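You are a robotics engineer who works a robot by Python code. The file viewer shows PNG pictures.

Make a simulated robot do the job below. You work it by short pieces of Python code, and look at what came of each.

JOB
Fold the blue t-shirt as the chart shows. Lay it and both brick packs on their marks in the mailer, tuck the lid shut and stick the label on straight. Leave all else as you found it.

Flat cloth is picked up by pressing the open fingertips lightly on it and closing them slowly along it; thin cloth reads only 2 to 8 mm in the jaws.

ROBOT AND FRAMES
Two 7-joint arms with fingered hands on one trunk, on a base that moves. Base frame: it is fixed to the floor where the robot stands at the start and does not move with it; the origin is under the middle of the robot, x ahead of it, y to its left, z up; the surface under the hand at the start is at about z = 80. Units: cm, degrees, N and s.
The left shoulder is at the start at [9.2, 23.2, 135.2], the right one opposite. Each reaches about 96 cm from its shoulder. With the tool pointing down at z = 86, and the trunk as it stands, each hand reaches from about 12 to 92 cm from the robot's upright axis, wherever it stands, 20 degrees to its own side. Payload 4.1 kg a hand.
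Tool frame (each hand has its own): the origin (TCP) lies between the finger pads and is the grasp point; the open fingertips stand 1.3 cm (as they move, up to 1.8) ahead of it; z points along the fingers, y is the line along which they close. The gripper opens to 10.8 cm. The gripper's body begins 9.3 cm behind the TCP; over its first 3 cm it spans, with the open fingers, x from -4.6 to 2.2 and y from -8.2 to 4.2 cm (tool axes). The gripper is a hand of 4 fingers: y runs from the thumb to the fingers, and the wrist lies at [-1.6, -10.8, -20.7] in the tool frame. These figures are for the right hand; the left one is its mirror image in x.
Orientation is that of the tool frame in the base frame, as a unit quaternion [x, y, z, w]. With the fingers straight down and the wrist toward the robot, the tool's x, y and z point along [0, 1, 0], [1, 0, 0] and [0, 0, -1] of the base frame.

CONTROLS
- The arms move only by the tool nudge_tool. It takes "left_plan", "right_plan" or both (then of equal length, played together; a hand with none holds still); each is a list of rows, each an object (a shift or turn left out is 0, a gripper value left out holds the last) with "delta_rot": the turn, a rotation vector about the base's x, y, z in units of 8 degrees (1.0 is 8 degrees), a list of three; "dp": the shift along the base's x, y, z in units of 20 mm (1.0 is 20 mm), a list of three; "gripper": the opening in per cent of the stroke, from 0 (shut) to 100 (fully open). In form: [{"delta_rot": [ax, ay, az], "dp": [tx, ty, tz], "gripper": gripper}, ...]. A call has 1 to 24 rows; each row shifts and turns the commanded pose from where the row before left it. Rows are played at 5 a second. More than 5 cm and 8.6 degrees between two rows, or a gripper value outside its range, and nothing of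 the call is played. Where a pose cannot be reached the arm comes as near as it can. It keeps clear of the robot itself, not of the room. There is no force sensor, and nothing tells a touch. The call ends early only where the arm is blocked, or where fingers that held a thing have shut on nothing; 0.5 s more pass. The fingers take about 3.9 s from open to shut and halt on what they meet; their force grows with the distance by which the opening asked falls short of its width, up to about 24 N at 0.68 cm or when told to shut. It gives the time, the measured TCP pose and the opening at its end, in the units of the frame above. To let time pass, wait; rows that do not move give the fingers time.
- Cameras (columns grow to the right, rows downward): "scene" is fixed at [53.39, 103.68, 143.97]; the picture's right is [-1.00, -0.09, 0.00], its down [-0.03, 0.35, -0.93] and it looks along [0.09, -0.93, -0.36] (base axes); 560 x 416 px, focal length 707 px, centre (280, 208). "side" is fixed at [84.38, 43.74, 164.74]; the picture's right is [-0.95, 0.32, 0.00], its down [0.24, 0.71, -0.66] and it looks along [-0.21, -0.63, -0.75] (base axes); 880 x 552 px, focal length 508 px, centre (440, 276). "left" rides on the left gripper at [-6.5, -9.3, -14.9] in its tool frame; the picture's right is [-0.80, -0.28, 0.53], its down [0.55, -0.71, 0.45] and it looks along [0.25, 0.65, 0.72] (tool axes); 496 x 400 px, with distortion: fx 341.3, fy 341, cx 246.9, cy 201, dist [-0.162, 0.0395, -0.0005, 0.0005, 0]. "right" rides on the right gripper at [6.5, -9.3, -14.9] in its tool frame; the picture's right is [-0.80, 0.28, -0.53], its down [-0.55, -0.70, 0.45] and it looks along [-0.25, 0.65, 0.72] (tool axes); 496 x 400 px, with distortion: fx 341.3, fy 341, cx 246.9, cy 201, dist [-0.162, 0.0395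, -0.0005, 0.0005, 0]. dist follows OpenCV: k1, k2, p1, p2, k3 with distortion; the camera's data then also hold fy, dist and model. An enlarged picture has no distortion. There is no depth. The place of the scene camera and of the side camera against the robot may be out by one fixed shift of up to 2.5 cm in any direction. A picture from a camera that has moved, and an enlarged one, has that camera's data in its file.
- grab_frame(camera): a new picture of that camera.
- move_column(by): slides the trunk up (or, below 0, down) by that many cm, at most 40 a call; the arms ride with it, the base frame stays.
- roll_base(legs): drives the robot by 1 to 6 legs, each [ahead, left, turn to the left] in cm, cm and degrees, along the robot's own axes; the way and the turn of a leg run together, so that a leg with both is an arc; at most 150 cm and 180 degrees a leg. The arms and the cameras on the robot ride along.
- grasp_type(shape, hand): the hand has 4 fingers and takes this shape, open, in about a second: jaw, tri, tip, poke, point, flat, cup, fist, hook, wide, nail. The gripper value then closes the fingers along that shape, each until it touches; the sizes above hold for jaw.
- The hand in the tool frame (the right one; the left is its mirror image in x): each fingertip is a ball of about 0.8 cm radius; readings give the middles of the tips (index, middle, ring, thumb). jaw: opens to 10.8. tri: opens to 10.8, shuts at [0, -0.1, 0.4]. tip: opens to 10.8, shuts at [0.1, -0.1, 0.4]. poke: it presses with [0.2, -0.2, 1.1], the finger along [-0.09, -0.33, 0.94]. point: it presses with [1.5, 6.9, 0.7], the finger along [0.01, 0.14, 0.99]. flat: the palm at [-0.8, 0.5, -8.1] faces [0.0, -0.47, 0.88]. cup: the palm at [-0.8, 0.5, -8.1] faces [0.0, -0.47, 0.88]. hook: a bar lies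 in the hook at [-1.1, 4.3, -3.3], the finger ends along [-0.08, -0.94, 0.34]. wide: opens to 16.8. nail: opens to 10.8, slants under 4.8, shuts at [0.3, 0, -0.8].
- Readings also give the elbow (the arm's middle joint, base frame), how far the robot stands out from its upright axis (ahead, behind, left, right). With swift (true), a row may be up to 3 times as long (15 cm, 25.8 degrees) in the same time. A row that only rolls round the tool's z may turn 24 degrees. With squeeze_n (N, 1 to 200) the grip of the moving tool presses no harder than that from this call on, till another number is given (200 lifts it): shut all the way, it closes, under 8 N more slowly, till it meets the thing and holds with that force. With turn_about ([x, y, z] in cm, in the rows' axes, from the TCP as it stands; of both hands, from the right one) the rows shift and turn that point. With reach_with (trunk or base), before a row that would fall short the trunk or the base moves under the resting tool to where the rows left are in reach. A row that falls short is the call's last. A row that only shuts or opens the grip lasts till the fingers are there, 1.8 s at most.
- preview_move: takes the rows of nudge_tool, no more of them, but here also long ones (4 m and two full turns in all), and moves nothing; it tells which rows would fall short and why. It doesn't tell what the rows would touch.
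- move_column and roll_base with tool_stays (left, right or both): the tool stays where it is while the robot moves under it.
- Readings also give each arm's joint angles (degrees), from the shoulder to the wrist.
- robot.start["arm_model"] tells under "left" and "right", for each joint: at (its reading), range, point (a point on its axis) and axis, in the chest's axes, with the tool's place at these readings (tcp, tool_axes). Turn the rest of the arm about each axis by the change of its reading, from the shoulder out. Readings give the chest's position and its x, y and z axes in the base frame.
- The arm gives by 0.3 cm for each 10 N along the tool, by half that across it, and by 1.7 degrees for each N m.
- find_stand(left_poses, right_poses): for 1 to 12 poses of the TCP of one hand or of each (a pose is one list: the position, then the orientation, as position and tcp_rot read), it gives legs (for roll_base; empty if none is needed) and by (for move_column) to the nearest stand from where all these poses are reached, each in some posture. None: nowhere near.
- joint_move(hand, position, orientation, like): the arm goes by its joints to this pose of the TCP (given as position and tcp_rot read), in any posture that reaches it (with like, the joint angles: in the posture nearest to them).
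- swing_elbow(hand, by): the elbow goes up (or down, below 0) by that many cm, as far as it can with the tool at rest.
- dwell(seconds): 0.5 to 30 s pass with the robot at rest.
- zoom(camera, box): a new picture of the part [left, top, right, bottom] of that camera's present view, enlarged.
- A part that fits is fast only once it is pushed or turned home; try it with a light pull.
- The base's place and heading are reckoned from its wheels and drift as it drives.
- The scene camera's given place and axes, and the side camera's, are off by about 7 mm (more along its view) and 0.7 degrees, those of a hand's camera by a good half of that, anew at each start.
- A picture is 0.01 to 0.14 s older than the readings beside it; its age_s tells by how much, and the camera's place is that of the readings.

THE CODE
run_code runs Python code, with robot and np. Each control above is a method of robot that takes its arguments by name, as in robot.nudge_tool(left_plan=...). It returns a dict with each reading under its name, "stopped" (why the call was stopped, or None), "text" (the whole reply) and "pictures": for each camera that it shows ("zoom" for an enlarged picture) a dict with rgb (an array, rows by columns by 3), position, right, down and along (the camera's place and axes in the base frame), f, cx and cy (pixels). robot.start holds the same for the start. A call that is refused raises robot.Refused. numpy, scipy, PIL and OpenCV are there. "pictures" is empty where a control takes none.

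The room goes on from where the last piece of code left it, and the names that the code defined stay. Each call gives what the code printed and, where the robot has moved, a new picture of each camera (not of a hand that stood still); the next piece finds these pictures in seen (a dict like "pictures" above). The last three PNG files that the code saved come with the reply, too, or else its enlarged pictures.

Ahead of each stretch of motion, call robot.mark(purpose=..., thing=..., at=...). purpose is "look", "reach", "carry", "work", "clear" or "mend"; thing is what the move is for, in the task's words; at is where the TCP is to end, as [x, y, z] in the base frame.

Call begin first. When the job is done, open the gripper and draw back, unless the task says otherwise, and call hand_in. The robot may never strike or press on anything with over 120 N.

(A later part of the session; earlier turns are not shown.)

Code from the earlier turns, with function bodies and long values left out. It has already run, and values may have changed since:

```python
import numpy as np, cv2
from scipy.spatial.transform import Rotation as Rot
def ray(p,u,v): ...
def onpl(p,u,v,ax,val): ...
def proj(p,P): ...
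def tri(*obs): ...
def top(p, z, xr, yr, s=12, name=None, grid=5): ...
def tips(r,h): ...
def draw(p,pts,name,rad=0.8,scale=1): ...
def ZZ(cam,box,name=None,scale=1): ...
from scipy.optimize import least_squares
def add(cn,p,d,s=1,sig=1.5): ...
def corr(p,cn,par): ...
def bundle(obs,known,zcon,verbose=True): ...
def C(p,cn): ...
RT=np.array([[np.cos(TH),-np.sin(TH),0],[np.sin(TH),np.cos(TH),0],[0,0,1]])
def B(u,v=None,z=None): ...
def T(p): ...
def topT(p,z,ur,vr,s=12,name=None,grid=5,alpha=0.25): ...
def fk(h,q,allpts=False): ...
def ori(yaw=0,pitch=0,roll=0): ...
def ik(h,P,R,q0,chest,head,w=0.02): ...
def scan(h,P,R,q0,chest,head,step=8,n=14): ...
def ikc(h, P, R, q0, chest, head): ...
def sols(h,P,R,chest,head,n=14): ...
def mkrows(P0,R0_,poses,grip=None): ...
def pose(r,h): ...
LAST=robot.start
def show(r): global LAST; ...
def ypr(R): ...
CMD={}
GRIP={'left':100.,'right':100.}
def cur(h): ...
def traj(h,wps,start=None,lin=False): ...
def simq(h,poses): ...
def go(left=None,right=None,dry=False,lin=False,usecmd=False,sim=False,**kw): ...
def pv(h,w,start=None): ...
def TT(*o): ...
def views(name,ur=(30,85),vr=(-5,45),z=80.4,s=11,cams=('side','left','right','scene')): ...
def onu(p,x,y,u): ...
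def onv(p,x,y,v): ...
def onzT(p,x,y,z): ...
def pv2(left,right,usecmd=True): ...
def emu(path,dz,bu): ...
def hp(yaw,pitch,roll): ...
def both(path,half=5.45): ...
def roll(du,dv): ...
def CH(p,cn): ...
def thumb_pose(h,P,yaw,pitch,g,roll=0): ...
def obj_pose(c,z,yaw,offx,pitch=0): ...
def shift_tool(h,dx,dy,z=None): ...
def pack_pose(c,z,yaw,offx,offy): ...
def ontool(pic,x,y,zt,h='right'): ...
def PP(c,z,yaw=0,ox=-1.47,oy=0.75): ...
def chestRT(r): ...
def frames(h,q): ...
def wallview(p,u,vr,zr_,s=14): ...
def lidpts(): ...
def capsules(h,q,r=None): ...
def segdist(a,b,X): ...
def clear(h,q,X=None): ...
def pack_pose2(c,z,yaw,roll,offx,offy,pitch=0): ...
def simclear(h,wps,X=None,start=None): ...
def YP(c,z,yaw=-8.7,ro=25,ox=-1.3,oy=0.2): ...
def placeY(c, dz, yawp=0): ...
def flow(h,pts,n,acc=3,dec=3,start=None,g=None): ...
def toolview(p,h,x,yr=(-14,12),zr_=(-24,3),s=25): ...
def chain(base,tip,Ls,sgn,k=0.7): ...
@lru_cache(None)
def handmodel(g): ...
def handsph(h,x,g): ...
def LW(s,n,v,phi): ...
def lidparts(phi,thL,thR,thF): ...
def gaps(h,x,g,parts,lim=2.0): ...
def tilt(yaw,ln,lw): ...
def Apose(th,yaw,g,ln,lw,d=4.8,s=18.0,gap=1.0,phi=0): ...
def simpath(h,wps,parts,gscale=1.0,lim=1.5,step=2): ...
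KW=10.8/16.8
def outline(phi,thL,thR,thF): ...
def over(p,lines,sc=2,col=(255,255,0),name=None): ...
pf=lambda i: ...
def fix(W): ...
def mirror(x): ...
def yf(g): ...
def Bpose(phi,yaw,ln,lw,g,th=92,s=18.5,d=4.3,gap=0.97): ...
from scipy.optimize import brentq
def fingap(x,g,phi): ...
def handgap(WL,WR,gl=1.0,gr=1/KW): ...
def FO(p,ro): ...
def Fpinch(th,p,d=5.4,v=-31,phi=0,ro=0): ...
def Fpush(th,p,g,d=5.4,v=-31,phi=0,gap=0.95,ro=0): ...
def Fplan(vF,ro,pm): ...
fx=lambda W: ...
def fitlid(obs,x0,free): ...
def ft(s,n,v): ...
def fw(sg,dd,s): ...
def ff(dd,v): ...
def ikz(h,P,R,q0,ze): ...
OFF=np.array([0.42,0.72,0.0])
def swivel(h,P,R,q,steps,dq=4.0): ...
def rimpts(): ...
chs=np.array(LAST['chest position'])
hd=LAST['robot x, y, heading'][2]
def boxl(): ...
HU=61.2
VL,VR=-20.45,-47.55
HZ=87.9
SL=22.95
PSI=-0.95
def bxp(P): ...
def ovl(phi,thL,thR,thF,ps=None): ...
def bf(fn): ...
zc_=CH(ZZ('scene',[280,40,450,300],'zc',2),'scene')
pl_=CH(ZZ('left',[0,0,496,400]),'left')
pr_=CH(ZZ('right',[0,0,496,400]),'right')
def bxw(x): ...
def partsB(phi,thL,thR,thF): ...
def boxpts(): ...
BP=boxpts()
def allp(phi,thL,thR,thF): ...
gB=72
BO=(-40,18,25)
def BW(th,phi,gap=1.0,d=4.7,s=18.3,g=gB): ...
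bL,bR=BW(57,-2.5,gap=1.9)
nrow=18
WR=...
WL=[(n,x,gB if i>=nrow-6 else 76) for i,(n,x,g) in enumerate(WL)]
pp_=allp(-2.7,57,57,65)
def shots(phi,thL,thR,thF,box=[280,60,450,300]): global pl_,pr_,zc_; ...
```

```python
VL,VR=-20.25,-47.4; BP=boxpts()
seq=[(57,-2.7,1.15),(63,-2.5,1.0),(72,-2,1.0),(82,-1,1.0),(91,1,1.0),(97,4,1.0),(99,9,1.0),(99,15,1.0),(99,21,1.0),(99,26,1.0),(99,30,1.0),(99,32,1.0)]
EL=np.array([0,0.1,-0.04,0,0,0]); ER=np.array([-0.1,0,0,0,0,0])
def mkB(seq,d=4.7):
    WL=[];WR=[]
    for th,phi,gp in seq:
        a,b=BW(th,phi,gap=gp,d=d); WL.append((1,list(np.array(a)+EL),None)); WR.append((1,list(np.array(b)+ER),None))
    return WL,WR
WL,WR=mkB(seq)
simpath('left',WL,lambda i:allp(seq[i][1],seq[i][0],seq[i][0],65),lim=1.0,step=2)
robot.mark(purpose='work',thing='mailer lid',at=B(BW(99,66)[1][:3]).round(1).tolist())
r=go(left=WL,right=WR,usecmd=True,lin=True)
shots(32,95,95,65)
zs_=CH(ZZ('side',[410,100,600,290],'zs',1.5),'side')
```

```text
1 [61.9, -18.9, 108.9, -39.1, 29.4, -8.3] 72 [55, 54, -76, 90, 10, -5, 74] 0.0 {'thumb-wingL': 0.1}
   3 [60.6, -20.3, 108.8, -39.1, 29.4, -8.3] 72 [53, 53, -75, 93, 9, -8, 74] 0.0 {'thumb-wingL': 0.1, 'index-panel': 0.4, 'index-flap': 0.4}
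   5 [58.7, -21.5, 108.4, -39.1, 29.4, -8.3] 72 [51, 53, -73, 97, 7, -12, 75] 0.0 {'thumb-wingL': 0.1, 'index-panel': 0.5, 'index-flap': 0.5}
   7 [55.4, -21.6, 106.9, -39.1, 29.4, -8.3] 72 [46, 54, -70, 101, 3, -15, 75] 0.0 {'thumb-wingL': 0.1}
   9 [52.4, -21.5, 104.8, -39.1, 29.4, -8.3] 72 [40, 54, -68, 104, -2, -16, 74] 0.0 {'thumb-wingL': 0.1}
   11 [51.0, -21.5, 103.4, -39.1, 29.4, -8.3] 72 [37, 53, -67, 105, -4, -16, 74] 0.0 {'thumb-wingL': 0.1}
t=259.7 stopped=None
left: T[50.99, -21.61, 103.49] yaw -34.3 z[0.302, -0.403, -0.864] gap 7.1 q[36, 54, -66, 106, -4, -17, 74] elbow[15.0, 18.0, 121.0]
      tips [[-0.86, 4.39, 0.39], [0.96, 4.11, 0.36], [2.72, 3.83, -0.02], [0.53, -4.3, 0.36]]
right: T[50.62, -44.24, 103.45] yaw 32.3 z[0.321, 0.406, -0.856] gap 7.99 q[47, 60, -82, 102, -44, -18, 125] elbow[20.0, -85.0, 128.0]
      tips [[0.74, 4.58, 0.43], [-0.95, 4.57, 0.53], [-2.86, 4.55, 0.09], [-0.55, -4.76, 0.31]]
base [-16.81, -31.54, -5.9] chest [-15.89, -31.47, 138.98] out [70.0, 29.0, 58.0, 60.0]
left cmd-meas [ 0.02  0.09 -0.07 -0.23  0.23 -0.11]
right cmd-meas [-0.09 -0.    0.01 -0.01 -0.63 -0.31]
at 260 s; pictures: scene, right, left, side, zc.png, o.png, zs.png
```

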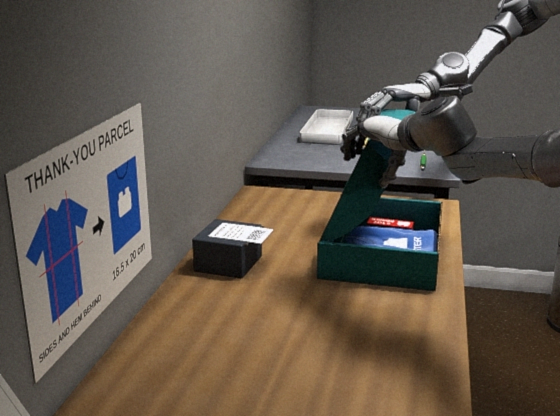

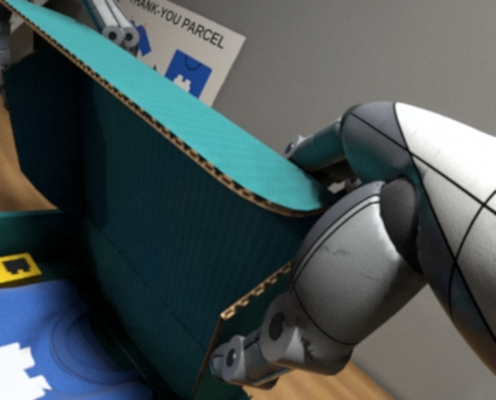

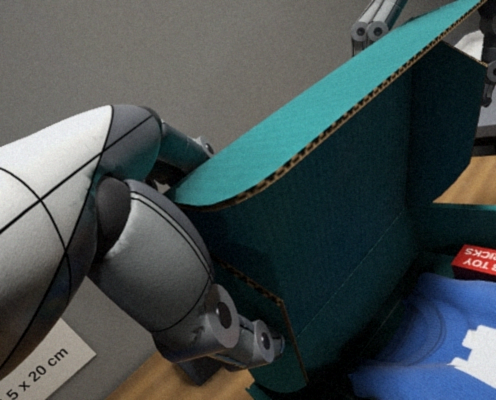

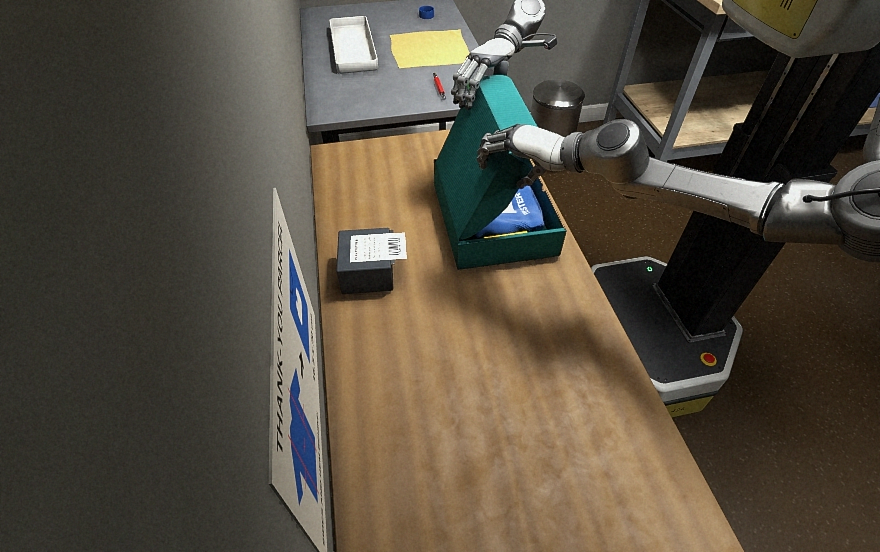

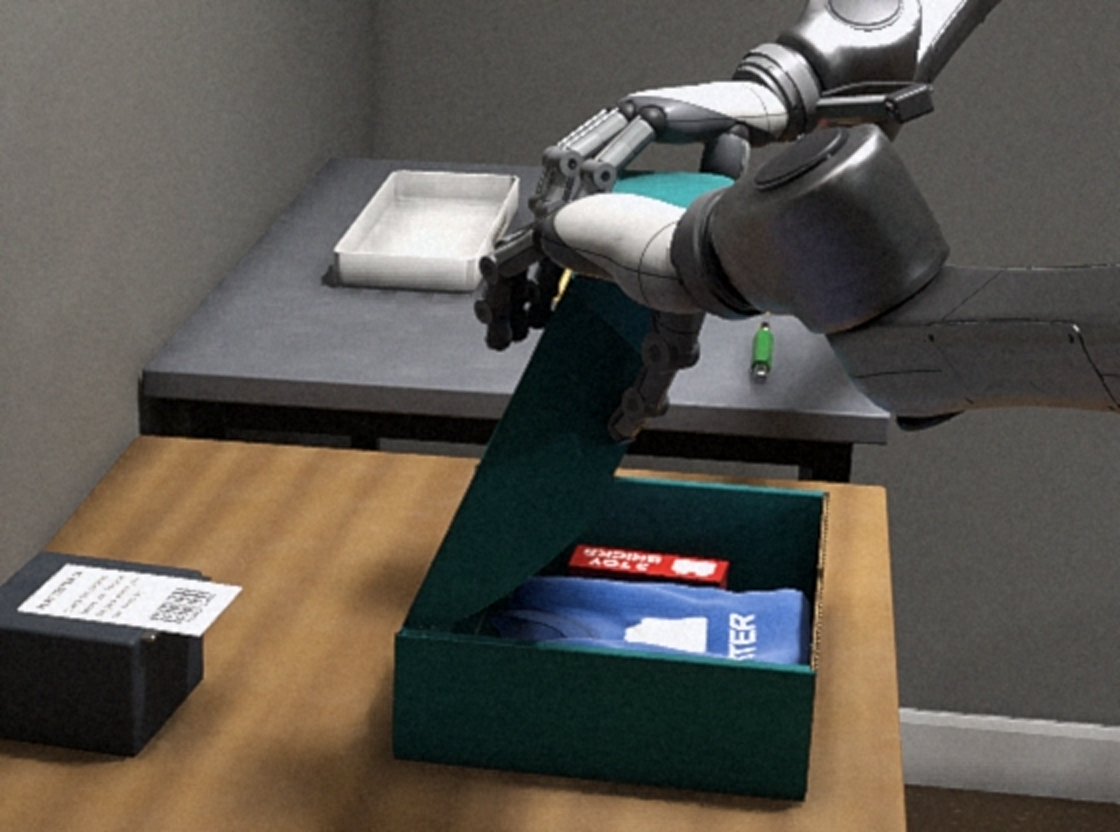

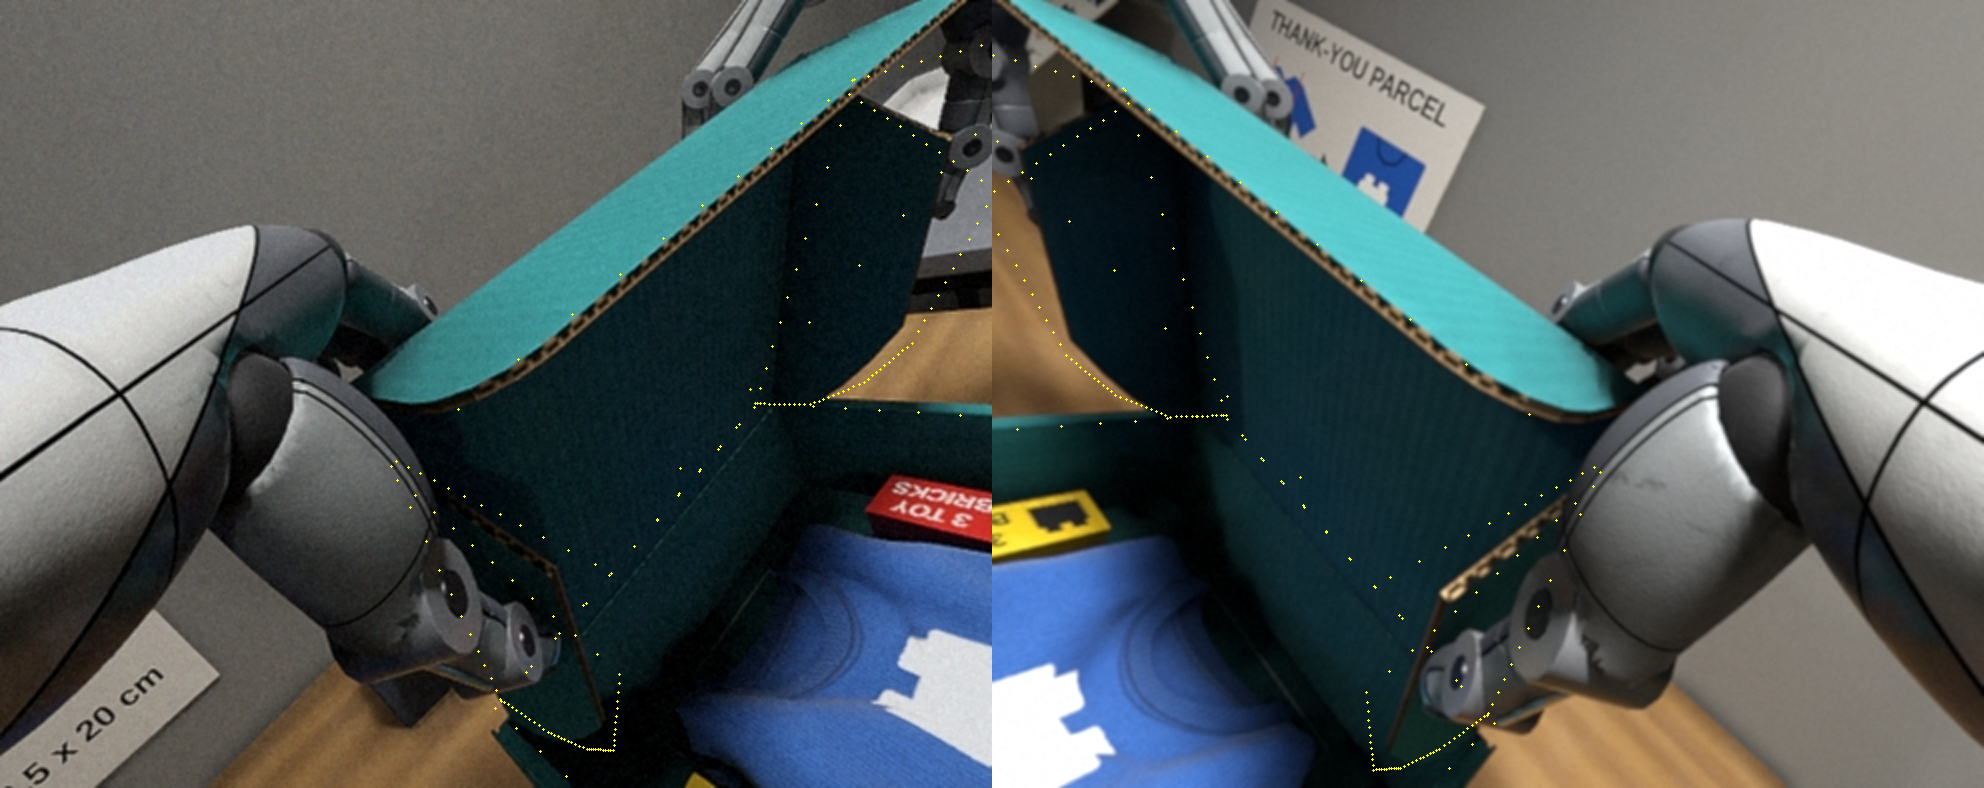

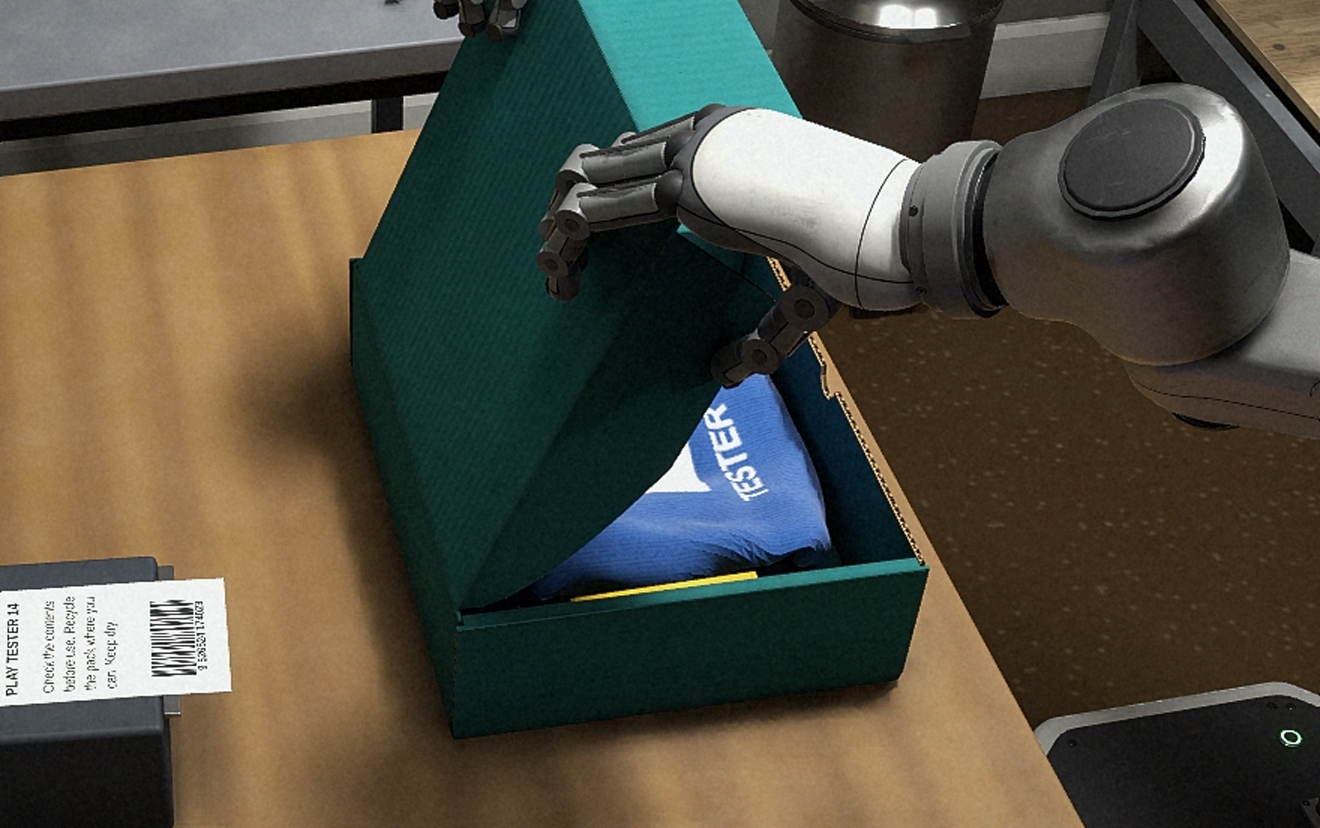

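```python
def boxfit(obs):
    """obs: (pic,x,y,name) corners; returns hinge u, centre v, yaw"""
    loc={'LBt':(0.19,14.93,87.9),'LBb':(0.19,14.85,79.9),'LFt':(-23.45,14.93,87.9),'LFb':(-23.42,14.9,79.9),'RBt':(0.19,-14.93,87.9),'RFt':(-23.45,-14.93,87.9)}
    def f(a):
        Rz=Rot.from_euler('z',a[2],degrees=True); o=[]
        for p,x,y,nm in obs:
            X=B(Rz.apply(loc[nm])+[a[0],a[1],0]); o.append((proj(p,X[None])[0]-[x,y])*np.linalg.norm(X-p['position'])/p['f'])
        return np.concatenate(o)
    s=least_squares(f,[HU,(VL+VR)/2,PSI]); return s.x.round(2),np.abs(s.fun).max().round(2)
bxf=boxfit([(zs_,457/1.5,629/1.5,'LBt'),(zs_,452/1.5,738/1.5,'LBb'),(zs_,928/1.5,569/1.5,'LFt'),(zs_,898/1.5,681/1.5,'LFb'),(zs_,349/1.5,260/1.5,'RBt'),(zc_,396/2,636/2,'LBt'),(zc_,394/2,756/2,'LBb'),(zc_,814/2,672/2,'LFt'),(zc_,805/2,800/2,'LFb'),(zc_,829/2,493/2,'RFt')]); print(bxf)
def setbox(a,dv=0.15):
    global HU,VL,VR,PSI,BP
    HU=float(a[0]); VL=float(a[1])+dv+13.57; VR=float(a[1])+dv-13.57; PSI=float(a[2]); BP=boxpts()
setbox(bxf[0])
obs=[(pl_,555/2,566/2,bf(fw(1,7,19.9))),(pr_,(1445-992)/2,596/2,bf(fw(-1,7,19.9))),(pl_,905/2,325/2,bf(fw(-1,7,11))),(pr_,(1072-992)/2,338/2,bf(fw(1,7,11))),(zs_,672/1.5,467/1.5,bf(fw(1,7,11))),(zs_,680/1.5,230/1.5,bf(ft(SL,0,VL))),(pl_,603/2,720/2,bf(fw(1,7,11)))]
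d,e=fitlid(obs,dict(phi=28,thL=95,thR=95,thF=65,du=0,dv=0),['phi','thL','thR']); print(d,e)
def inlid(P,phi):
    c=np.array([HU,(VL+VR)/2,0]); Q=(np.array(P)-c)@Rot.from_euler('z',PSI,degrees=True).as_matrix()+c-[HU,0,HZ]
    a=np.radians(phi); return np.array([-Q[0]*np.sin(a)+Q[2]*np.cos(a),-Q[0]*np.cos(a)-Q[2]*np.sin(a),Q[1]])
for h in('left','right'): print(h,'s,n,v',[inlid(T(t)-OFF,d['phi']).round(2).tolist() for t in tips(LAST,h)],VL,VR)
ovl(d['phi'],d['thL'],d['thR'],65)
```

```text
(array([ 59.81, -34.16,  -1.34]), np.float64(0.18))
{'phi': 23.02, 'thL': 97.26, 'thR': 99.61, 'thF': 65.0, 'du': 0.0, 'dv': 0.0} [0.1  0.34 0.58 0.11 0.18 0.48 0.04 0.51 0.38 0.56 0.03 0.35 0.03 0.3 ]
left s,n,v [[18.72, -0.69, -25.47], [18.03, -1.36, -23.89], [17.69, -2.01, -22.23], [16.87, 6.13, -20.22]] -20.439999999999998 -47.58
right s,n,v [[18.65, -1.01, -42.23], [17.92, -1.86, -43.5], [17.59, -2.84, -45.16], [16.65, 6.35, -47.76]] -20.439999999999998 -47.58
at 260 s; pictures: o.png
```

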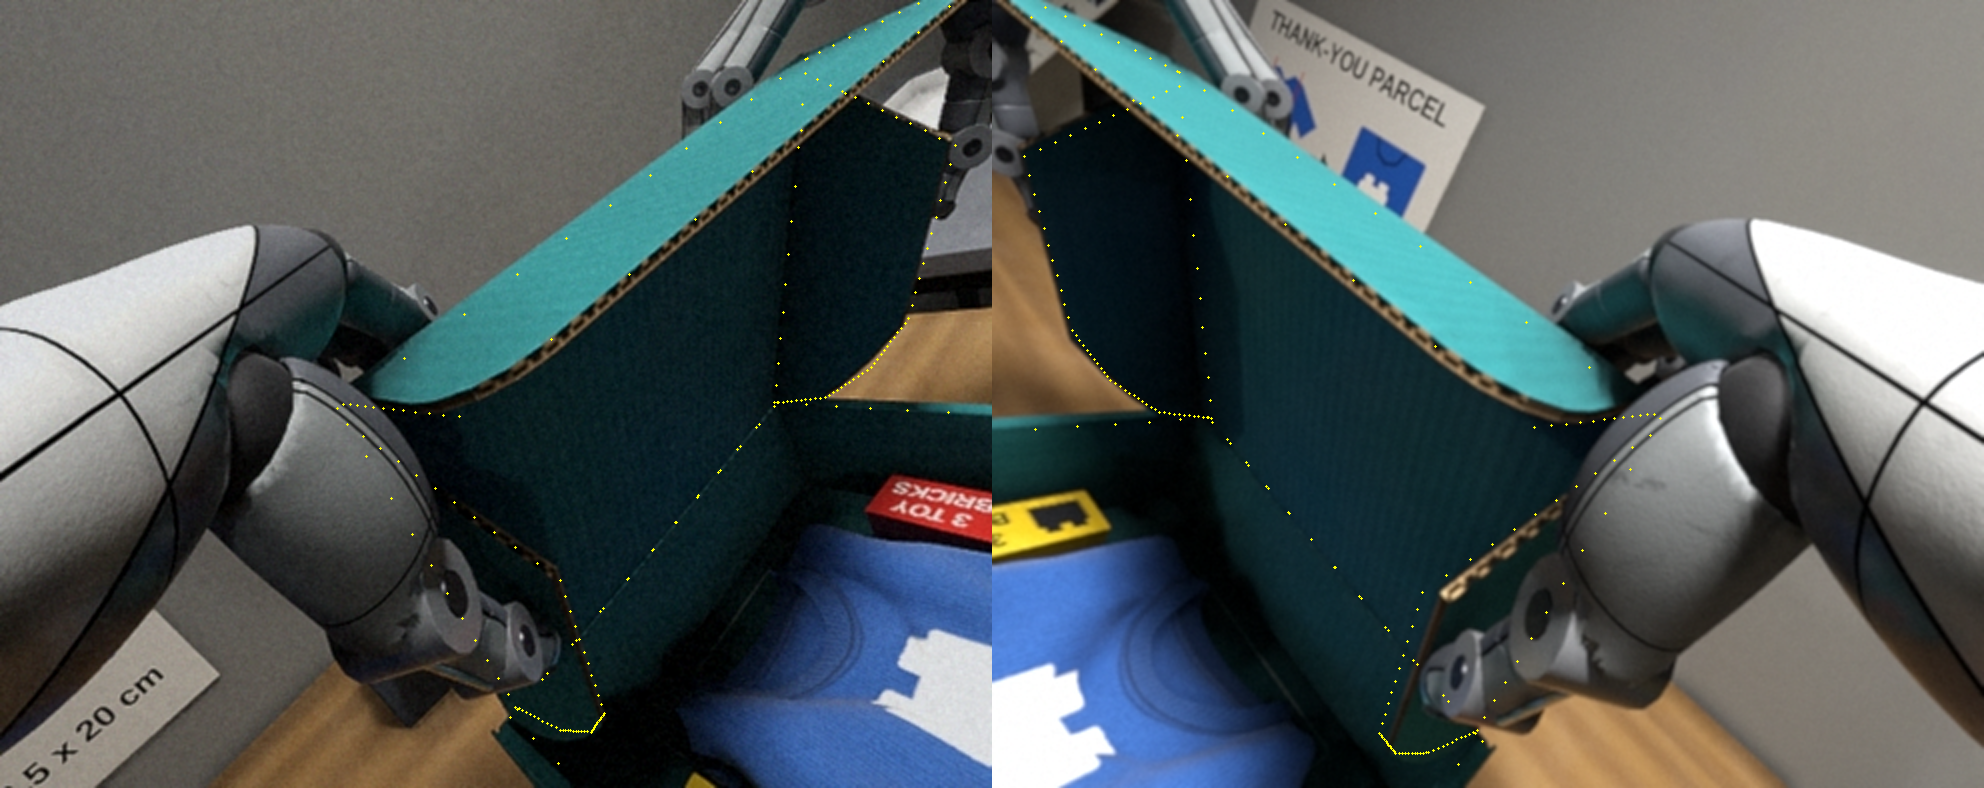

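```python
def Bp(h,phi,s,n,w,g,fn=-0.9,ln=18,lw=25):
    P=LW(s,n,VL+w,phi)
    def mk(yw):
        y,p,ro=tilt(yw,ln,lw); return thumb_pose('left',P,y,p,g,ro)
    def nn(yw):
        x=mk(yw); M=RT.T@ori(*x[3:]).as_matrix(); Q=np.array([[-0.9,yf(g),0.42],[0.97,yf(g),0.43],[2.8,yf(g),0]])@M.T+np.array(x[:3])-OFF-[HU,0,HZ]
        a=np.radians(phi); return (-Q[:,0]*np.cos(a)-Q[:,2]*np.sin(a)).max()-fn
    yw=brentq(nn,-85,-15); x=mk(yw)
    return (bxw(x) if h=='left' else bxw(mirror(x))),yw
print(np.round(Bp('left',23,16.87,6.13,0.22,66,fn=-0.69)[0],2),np.round(cur('left'),2))
print(np.round(Bp('right',23,16.65,6.35,0.18,72,fn=-1.0)[0],2),np.round(cur('right'),2))
seq=[(24.5,6.1),(27,5.9),(30.5,5.7),(34.5,5.5),(38.5,5.35),(42.5,5.3),(46,5.3),(48,5.3)]
WL=[];WR=[]
for phi,n_ in seq:
    a,y1=Bp('left',phi,16.8,n_,0.15,74); b,y2=Bp('right',phi,16.7,n_+0.05,0.1,72)
    WL.append((1,list(np.array(a)+EL),74)); WR.append((1,list(np.array(b)+ER),None)); print(phi,round(y1),round(y2),end=' | ')
print()
simpath('left',WL,lambda i:allp(seq[i][0],97,97,65),lim=1.0,step=1)
for phi in(55,60,66): a,y1=Bp('left',phi,16.8,5.2,0.2,74); print(phi,round(y1),gaps('left',a,74,allp(phi,96,96,65),1.5))
go(left=WL,right=WR,usecmd=True,lin=True,dry=True)
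```

```text
[ 51.09 -21.55 103.45 -38.62  29.3   -8.75] [ 50.99 -21.61 103.49 -38.87  29.2   -8.16]
[ 50.64 -44.37 103.32  35.88  29.29   8.78] [ 50.62 -44.24 103.45  37.21  30.06   8.57]
24.5 -44 -42 | 27 -47 -45 | 30.5 -49 -48 | 34.5 -52 -50 | 38.5 -54 -52 | 42.5 -55 -53 | 46 -55 -53 | 48 -55 -53 | 
   0 [50.7, -22.1, 103.3, -43.2, 29.9, -6.1] 74 [38, 53, -68, 104, -4, -13, 72] 0.0 {'index-panel': -0.1, 'thumb-wingL': 0.0, 'index-flap': 0.7, 'middle-panel': 1.0}
   1 [50.2, -22.2, 102.8, -45.4, 30.1, -4.9] 74 [38, 53, -69, 104, -5, -11, 70] 0.0 {'index-panel': -0.1, 'thumb-wingL': 0.0, 'index-flap': 0.8}
   2 [49.5, -22.3, 102.1, -47.7, 30.3, -3.6] 74 [37, 53, -69, 103, -6, -9, 69] 0.0 {'index-panel': -0.1, 'thumb-wingL': -0.0}
   3 [48.7, -22.4, 101.3, -49.9, 30.4, -2.3] 74 [37, 53, -70, 103, -7, -7, 67] 0.0 {'index-panel': -0.1, 'thumb-wingL': -0.0}
   4 [48.0, -22.5, 100.3, -51.6, 30.4, -1.3] 74 [36, 53, -70, 102, -8, -5, 66] 0.0 {'index-panel': -0.1, 'thumb-wingL': -0.1}
   5 [47.3, -22.5, 99.3, -52.5, 30.5, -0.8] 74 [34, 52, -69, 101, -9, -4, 65] 0.0 {'index-panel': -0.1, 'thumb-wingL': -0.1, 'middle-panel': 1.0}
   6 [46.8, -22.5, 98.4, -52.8, 30.5, -0.6] 74 [33, 52, -69, 101, -10, -3, 64] 0.0 {'index-panel': -0.1, 'thumb-wingL': -0.1, 'middle-panel': 0.9}
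   7 [46.5, -22.5, 97.8, -52.8, 30.5, -0.6] 74 [32, 51, -68, 101, -10, -3, 64] 0.0 {'index-panel': -0.1, 'thumb-wingL': -0.1, 'middle-panel': 0.9}
55 -56 {'thumb-wingL': -0.2, 'index-panel': -0.0, 'middle-panel': 0.8, 'thumb-panel': 1.4, 'thumb-flap': 1.5}
60 -55 {'thumb-wingL': -0.2, 'index-panel': -0.0, 'middle-panel': 0.7, 'thumb-panel': 1.4, 'thumb-flap': 1.5}
66 -53 {'thumb-wingL': -0.2, 'index-panel': -0.0, 'middle-panel': 0.5, 'ring-panel': 1.3, 'thumb-panel': 1.4, 'thumb-box': 1.4}
left 8 rows, max step 1.22 cm 4.6 deg
right 8 rows, max step 1.21 cm 2.7 deg
PREVIEW: every row is in reach
left fingertips at the last pose, as now bent (base frame): [[44.5, -32.1, 99.7], [46.0, -31.0, 99.6], [47.3, -29.7, 99.8], [41.9, -24.9, 95.4]]
right fingertips at the last pose, as now bent (base frame): [[42.9, -45.6, 99.7], [44.1, -47.0, 99.6], [45.1, -48.5, 99.9], [37.6, -51.8, 94.9]]
at 260 s; pictures: scene, side
```

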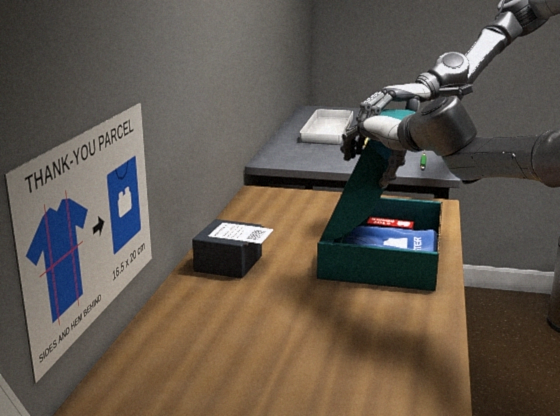

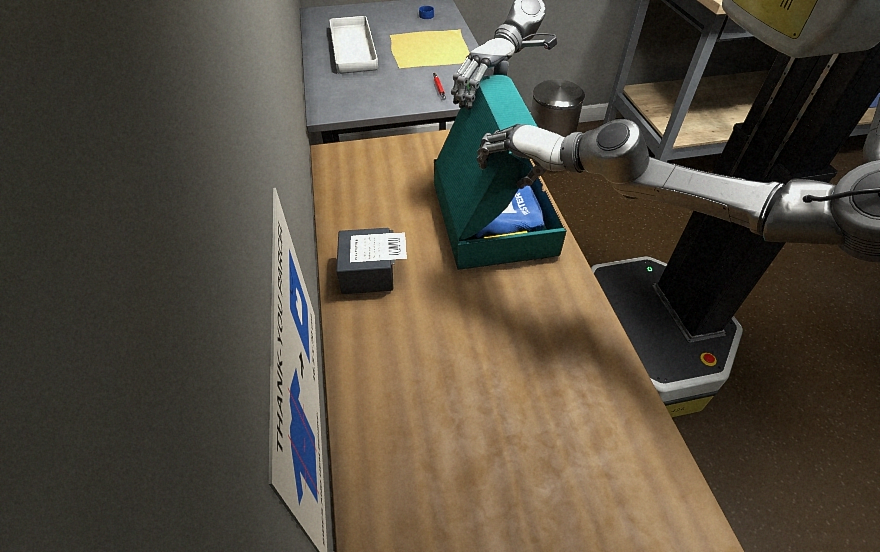

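```python
r=go(left=WL,right=WR,usecmd=True,lin=True)
shots(48,96,96,65,box=[290,120,450,300])
zs_=CH(ZZ('side',[410,100,600,290],'zs',1.5),'side')
```

```text
t=261.8 stopped=None
left: T[46.48, -22.65, 97.91] yaw -52.3 z[0.305, -0.41, -0.86] gap 7.67 q[31, 52, -67, 102, -10, -4, 63] elbow[13.0, 18.0, 118.0]
      tips [[-0.88, 4.83, 0.5], [0.93, 4.27, 0.41], [2.78, 4.29, 0.06], [0.53, -4.3, 0.36]]
right: T[46.14, -43.42, 97.75] yaw 47.1 z[0.32, 0.401, -0.858] gap 7.8 q[29, 54, -63, 97, -60, -2, 117] elbow[14.0, -84.0, 119.0]
      tips [[0.92, 4.58, 0.37], [-0.95, 4.57, 0.53], [-2.84, 4.72, 0.01], [-0.48, -4.69, 0.31]]
base [-16.81, -31.54, -5.9] chest [-15.99, -31.45, 138.99] out [65.0, 29.0, 58.0, 60.0]
left cmd-meas [ 0.01  0.11 -0.08 -0.28 -0.27 -0.08]
right cmd-meas [-0.1   0.   -0.03  0.2  -0.37 -0.29]
at 262 s; pictures: scene, right, left, side, zc.png, o.png, zs.png
```

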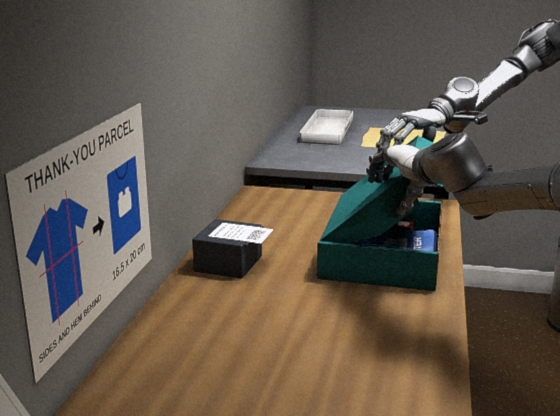

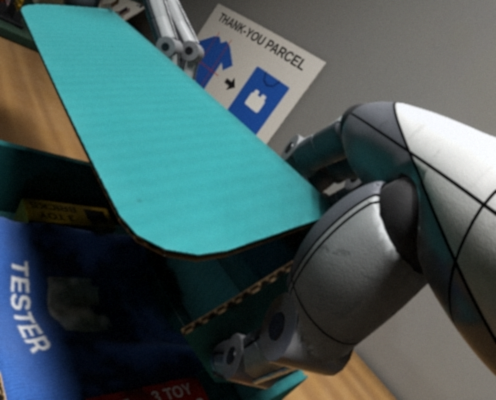

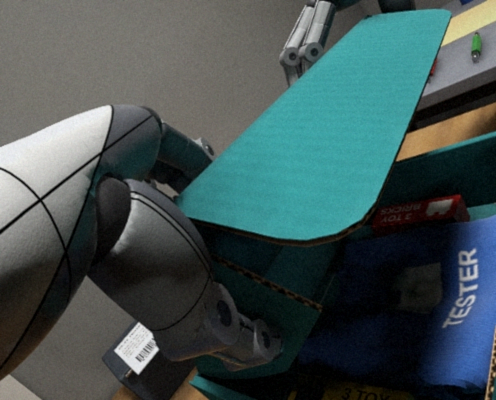

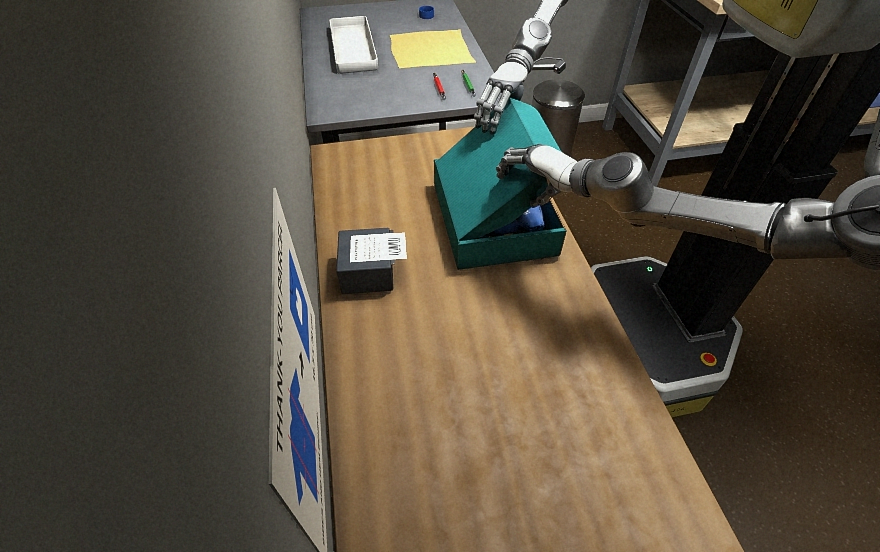

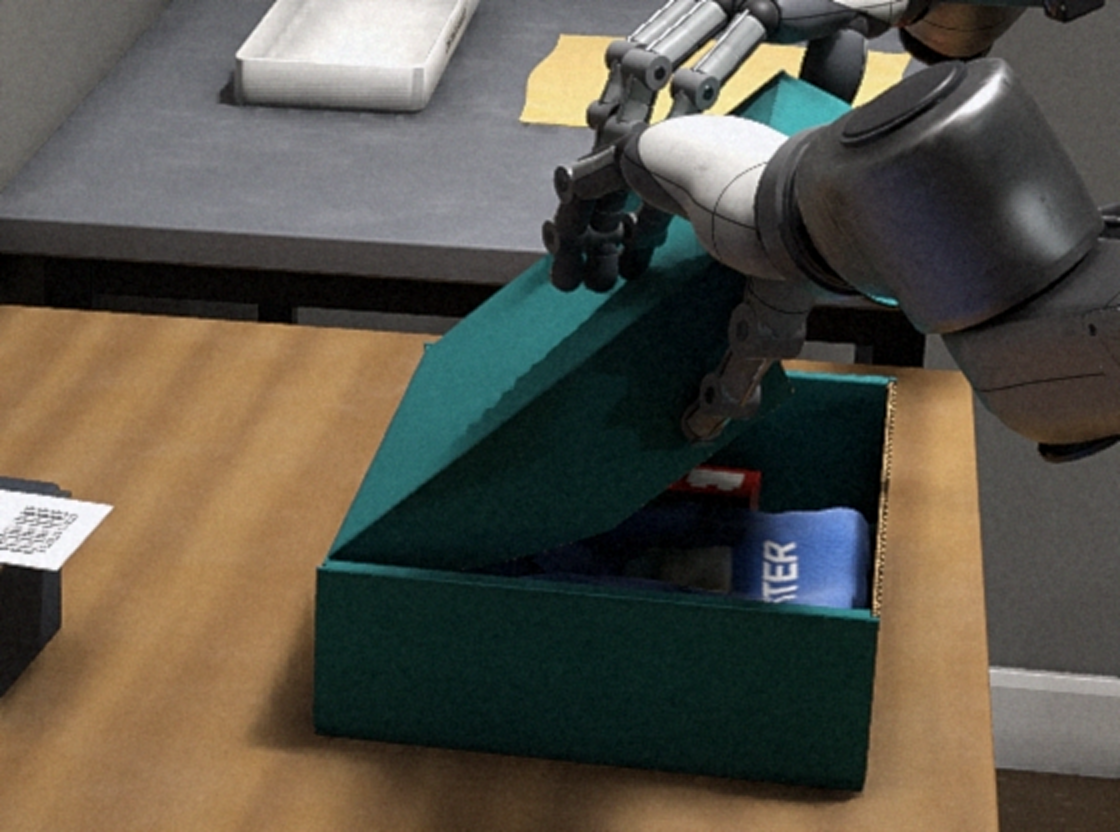

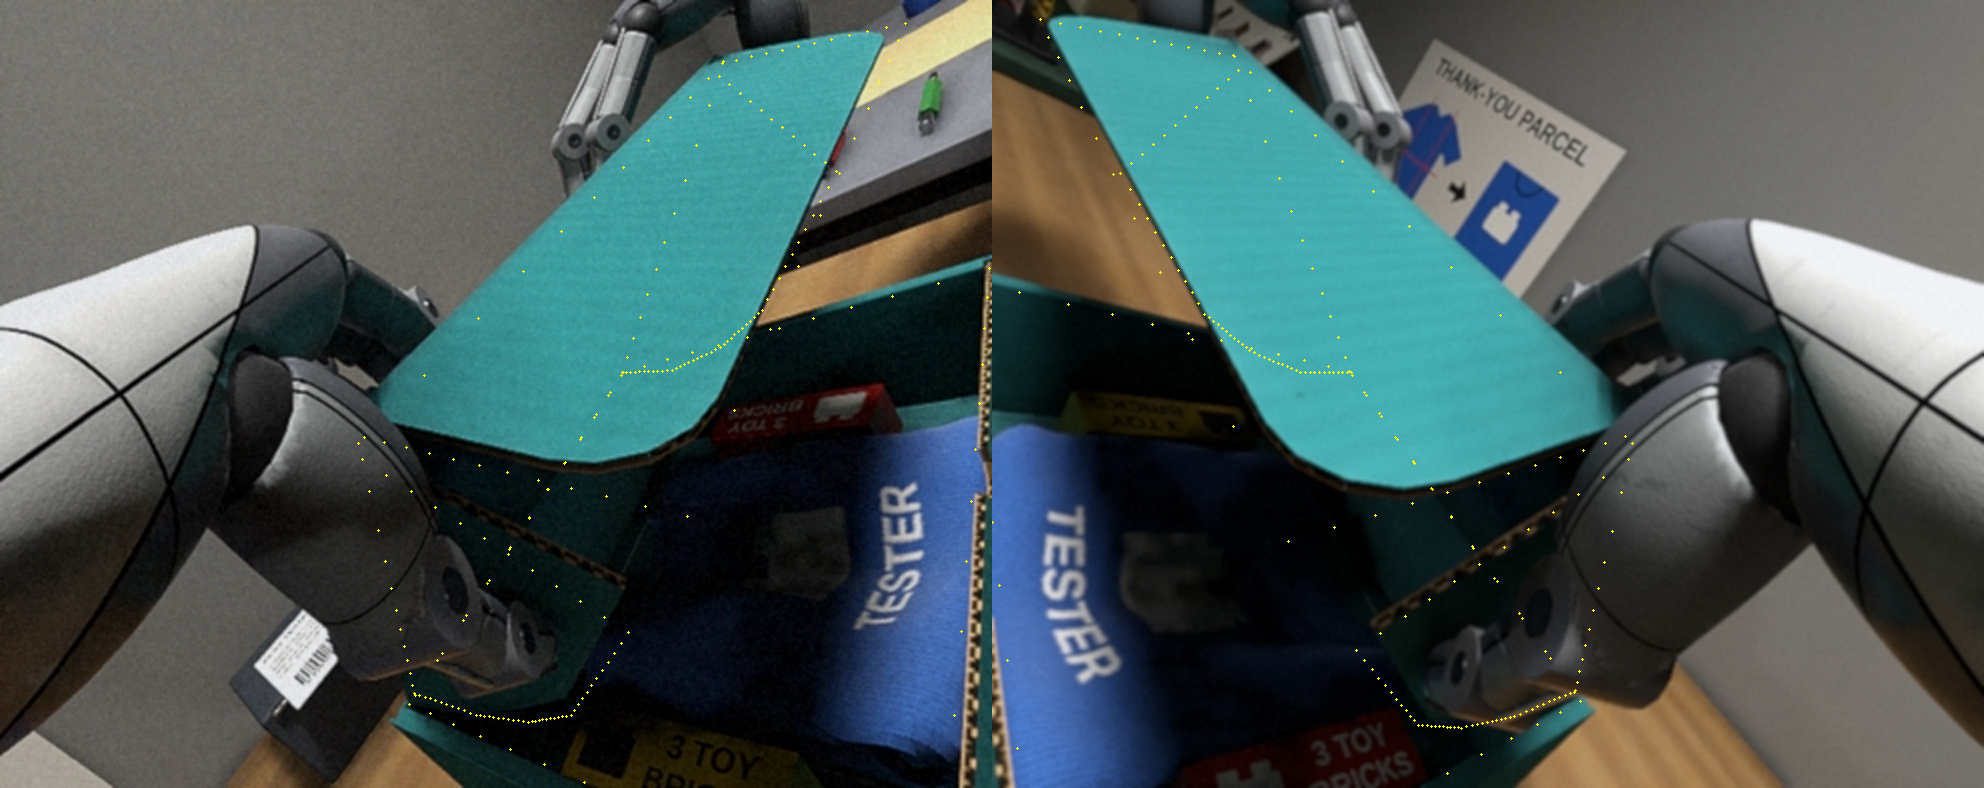

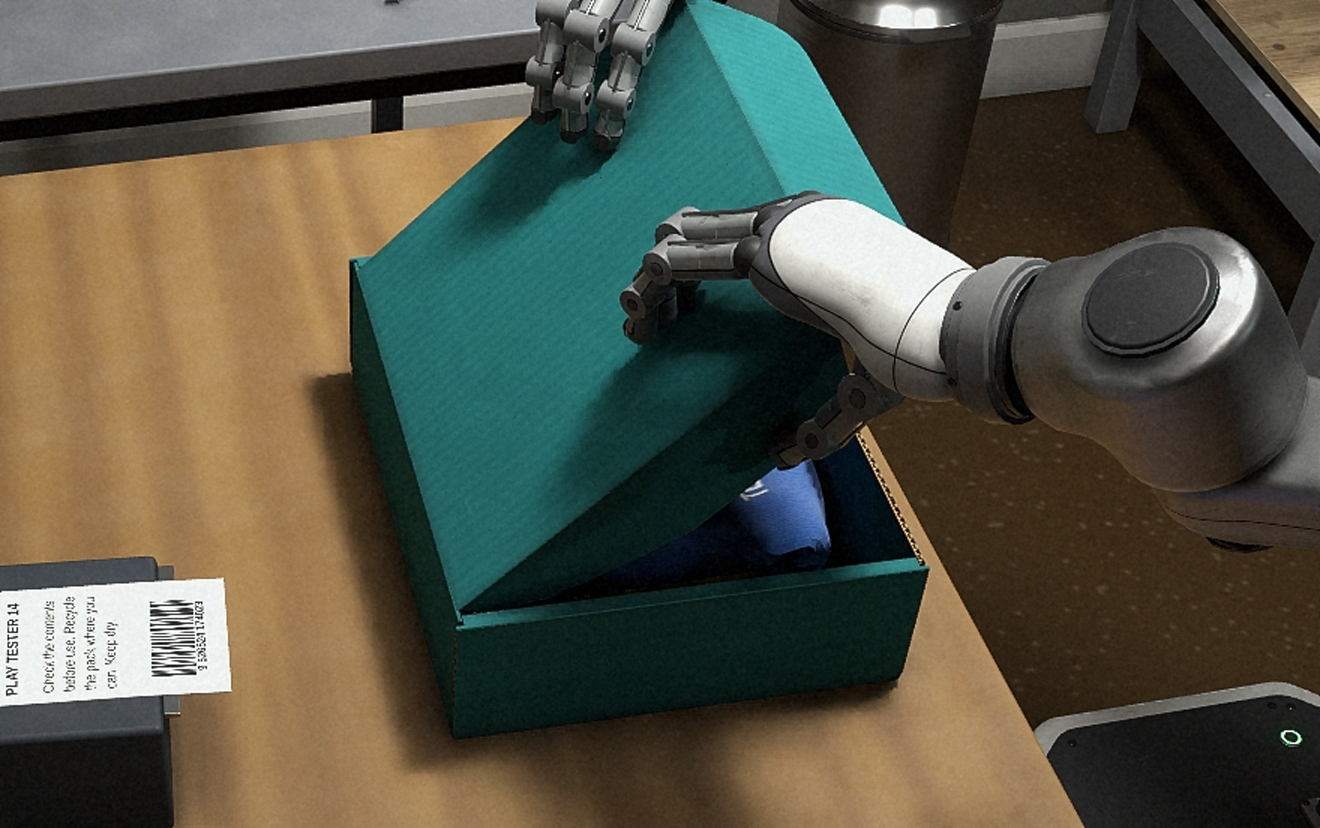

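```python
seq=[(50,5.25),(53.5,5.2),(57,5.2),(60.5,5.15),(63.5,5.1),(66,5.1),(67,5.1)]
WL=[];WR=[]
for phi,n_ in seq:
    a,y1=Bp('left',phi,16.9,n_,0.3,74); b,y2=Bp('right',phi,16.8,n_+0.05,0.2,72)
    WL.append((1,list(np.array(a)+EL),None)); WR.append((1,list(np.array(b)+ER),None))
print(gaps('left',WL[-1][1],74,allp(67,95,95,65),1.5),gaps('right',WR[-1][1],72,allp(67,95,95,65),1.5))
r=go(left=WL,right=WR,usecmd=True,lin=True)
shots(66,95,95,65,box=[300,150,460,300])
zs_=CH(ZZ('side',[410,100,600,290],'zs',1.5),'side')
```

```text
{'index-panel': -0.1, 'thumb-wingL': -0.1, 'middle-panel': 0.4, 'thumb-box': 1.1, 'ring-panel': 1.2} {'thumb-wingR': -0.3, 'index-panel': -0.1, 'middle-panel': 0.4, 'ring-panel': 1.1, 'thumb-box': 1.1, 'thumb-panel': 1.3}
t=263.8 stopped=None
left: T[45.02, -22.37, 92.52] yaw -51.0 z[0.302, -0.405, -0.863] gap 7.75 q[24, 47, -64, 96, -12, -1, 58] elbow[10.0, 16.0, 114.0]
      tips [[-0.77, 4.95, 0.34], [0.93, 4.27, 0.41], [2.79, 4.04, 0.02], [0.5, -4.83, 0.32]]
right: T[44.8, -43.59, 92.38] yaw 44.3 z[0.318, 0.404, -0.858] gap 7.72 q[18, 46, -54, 92, -62, 3, 108] elbow[9.0, -82.0, 113.0]
      tips [[0.92, 4.58, 0.37], [-0.95, 4.57, 0.53], [-2.84, 4.72, 0.01], [-0.48, -4.69, 0.31]]
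base [-16.81, -31.54, -5.9] chest [-16.03, -31.45, 138.99] out [63.0, 29.0, 57.0, 57.0]
left cmd-meas [ 0.06  0.08 -0.08 -0.06  0.13 -0.26]
right cmd-meas [-0.08 -0.02 -0.04 -0.05 -0.41 -0.43]
at 264 s; pictures: scene, right, left, side, zc.png, o.png, zs.png
```

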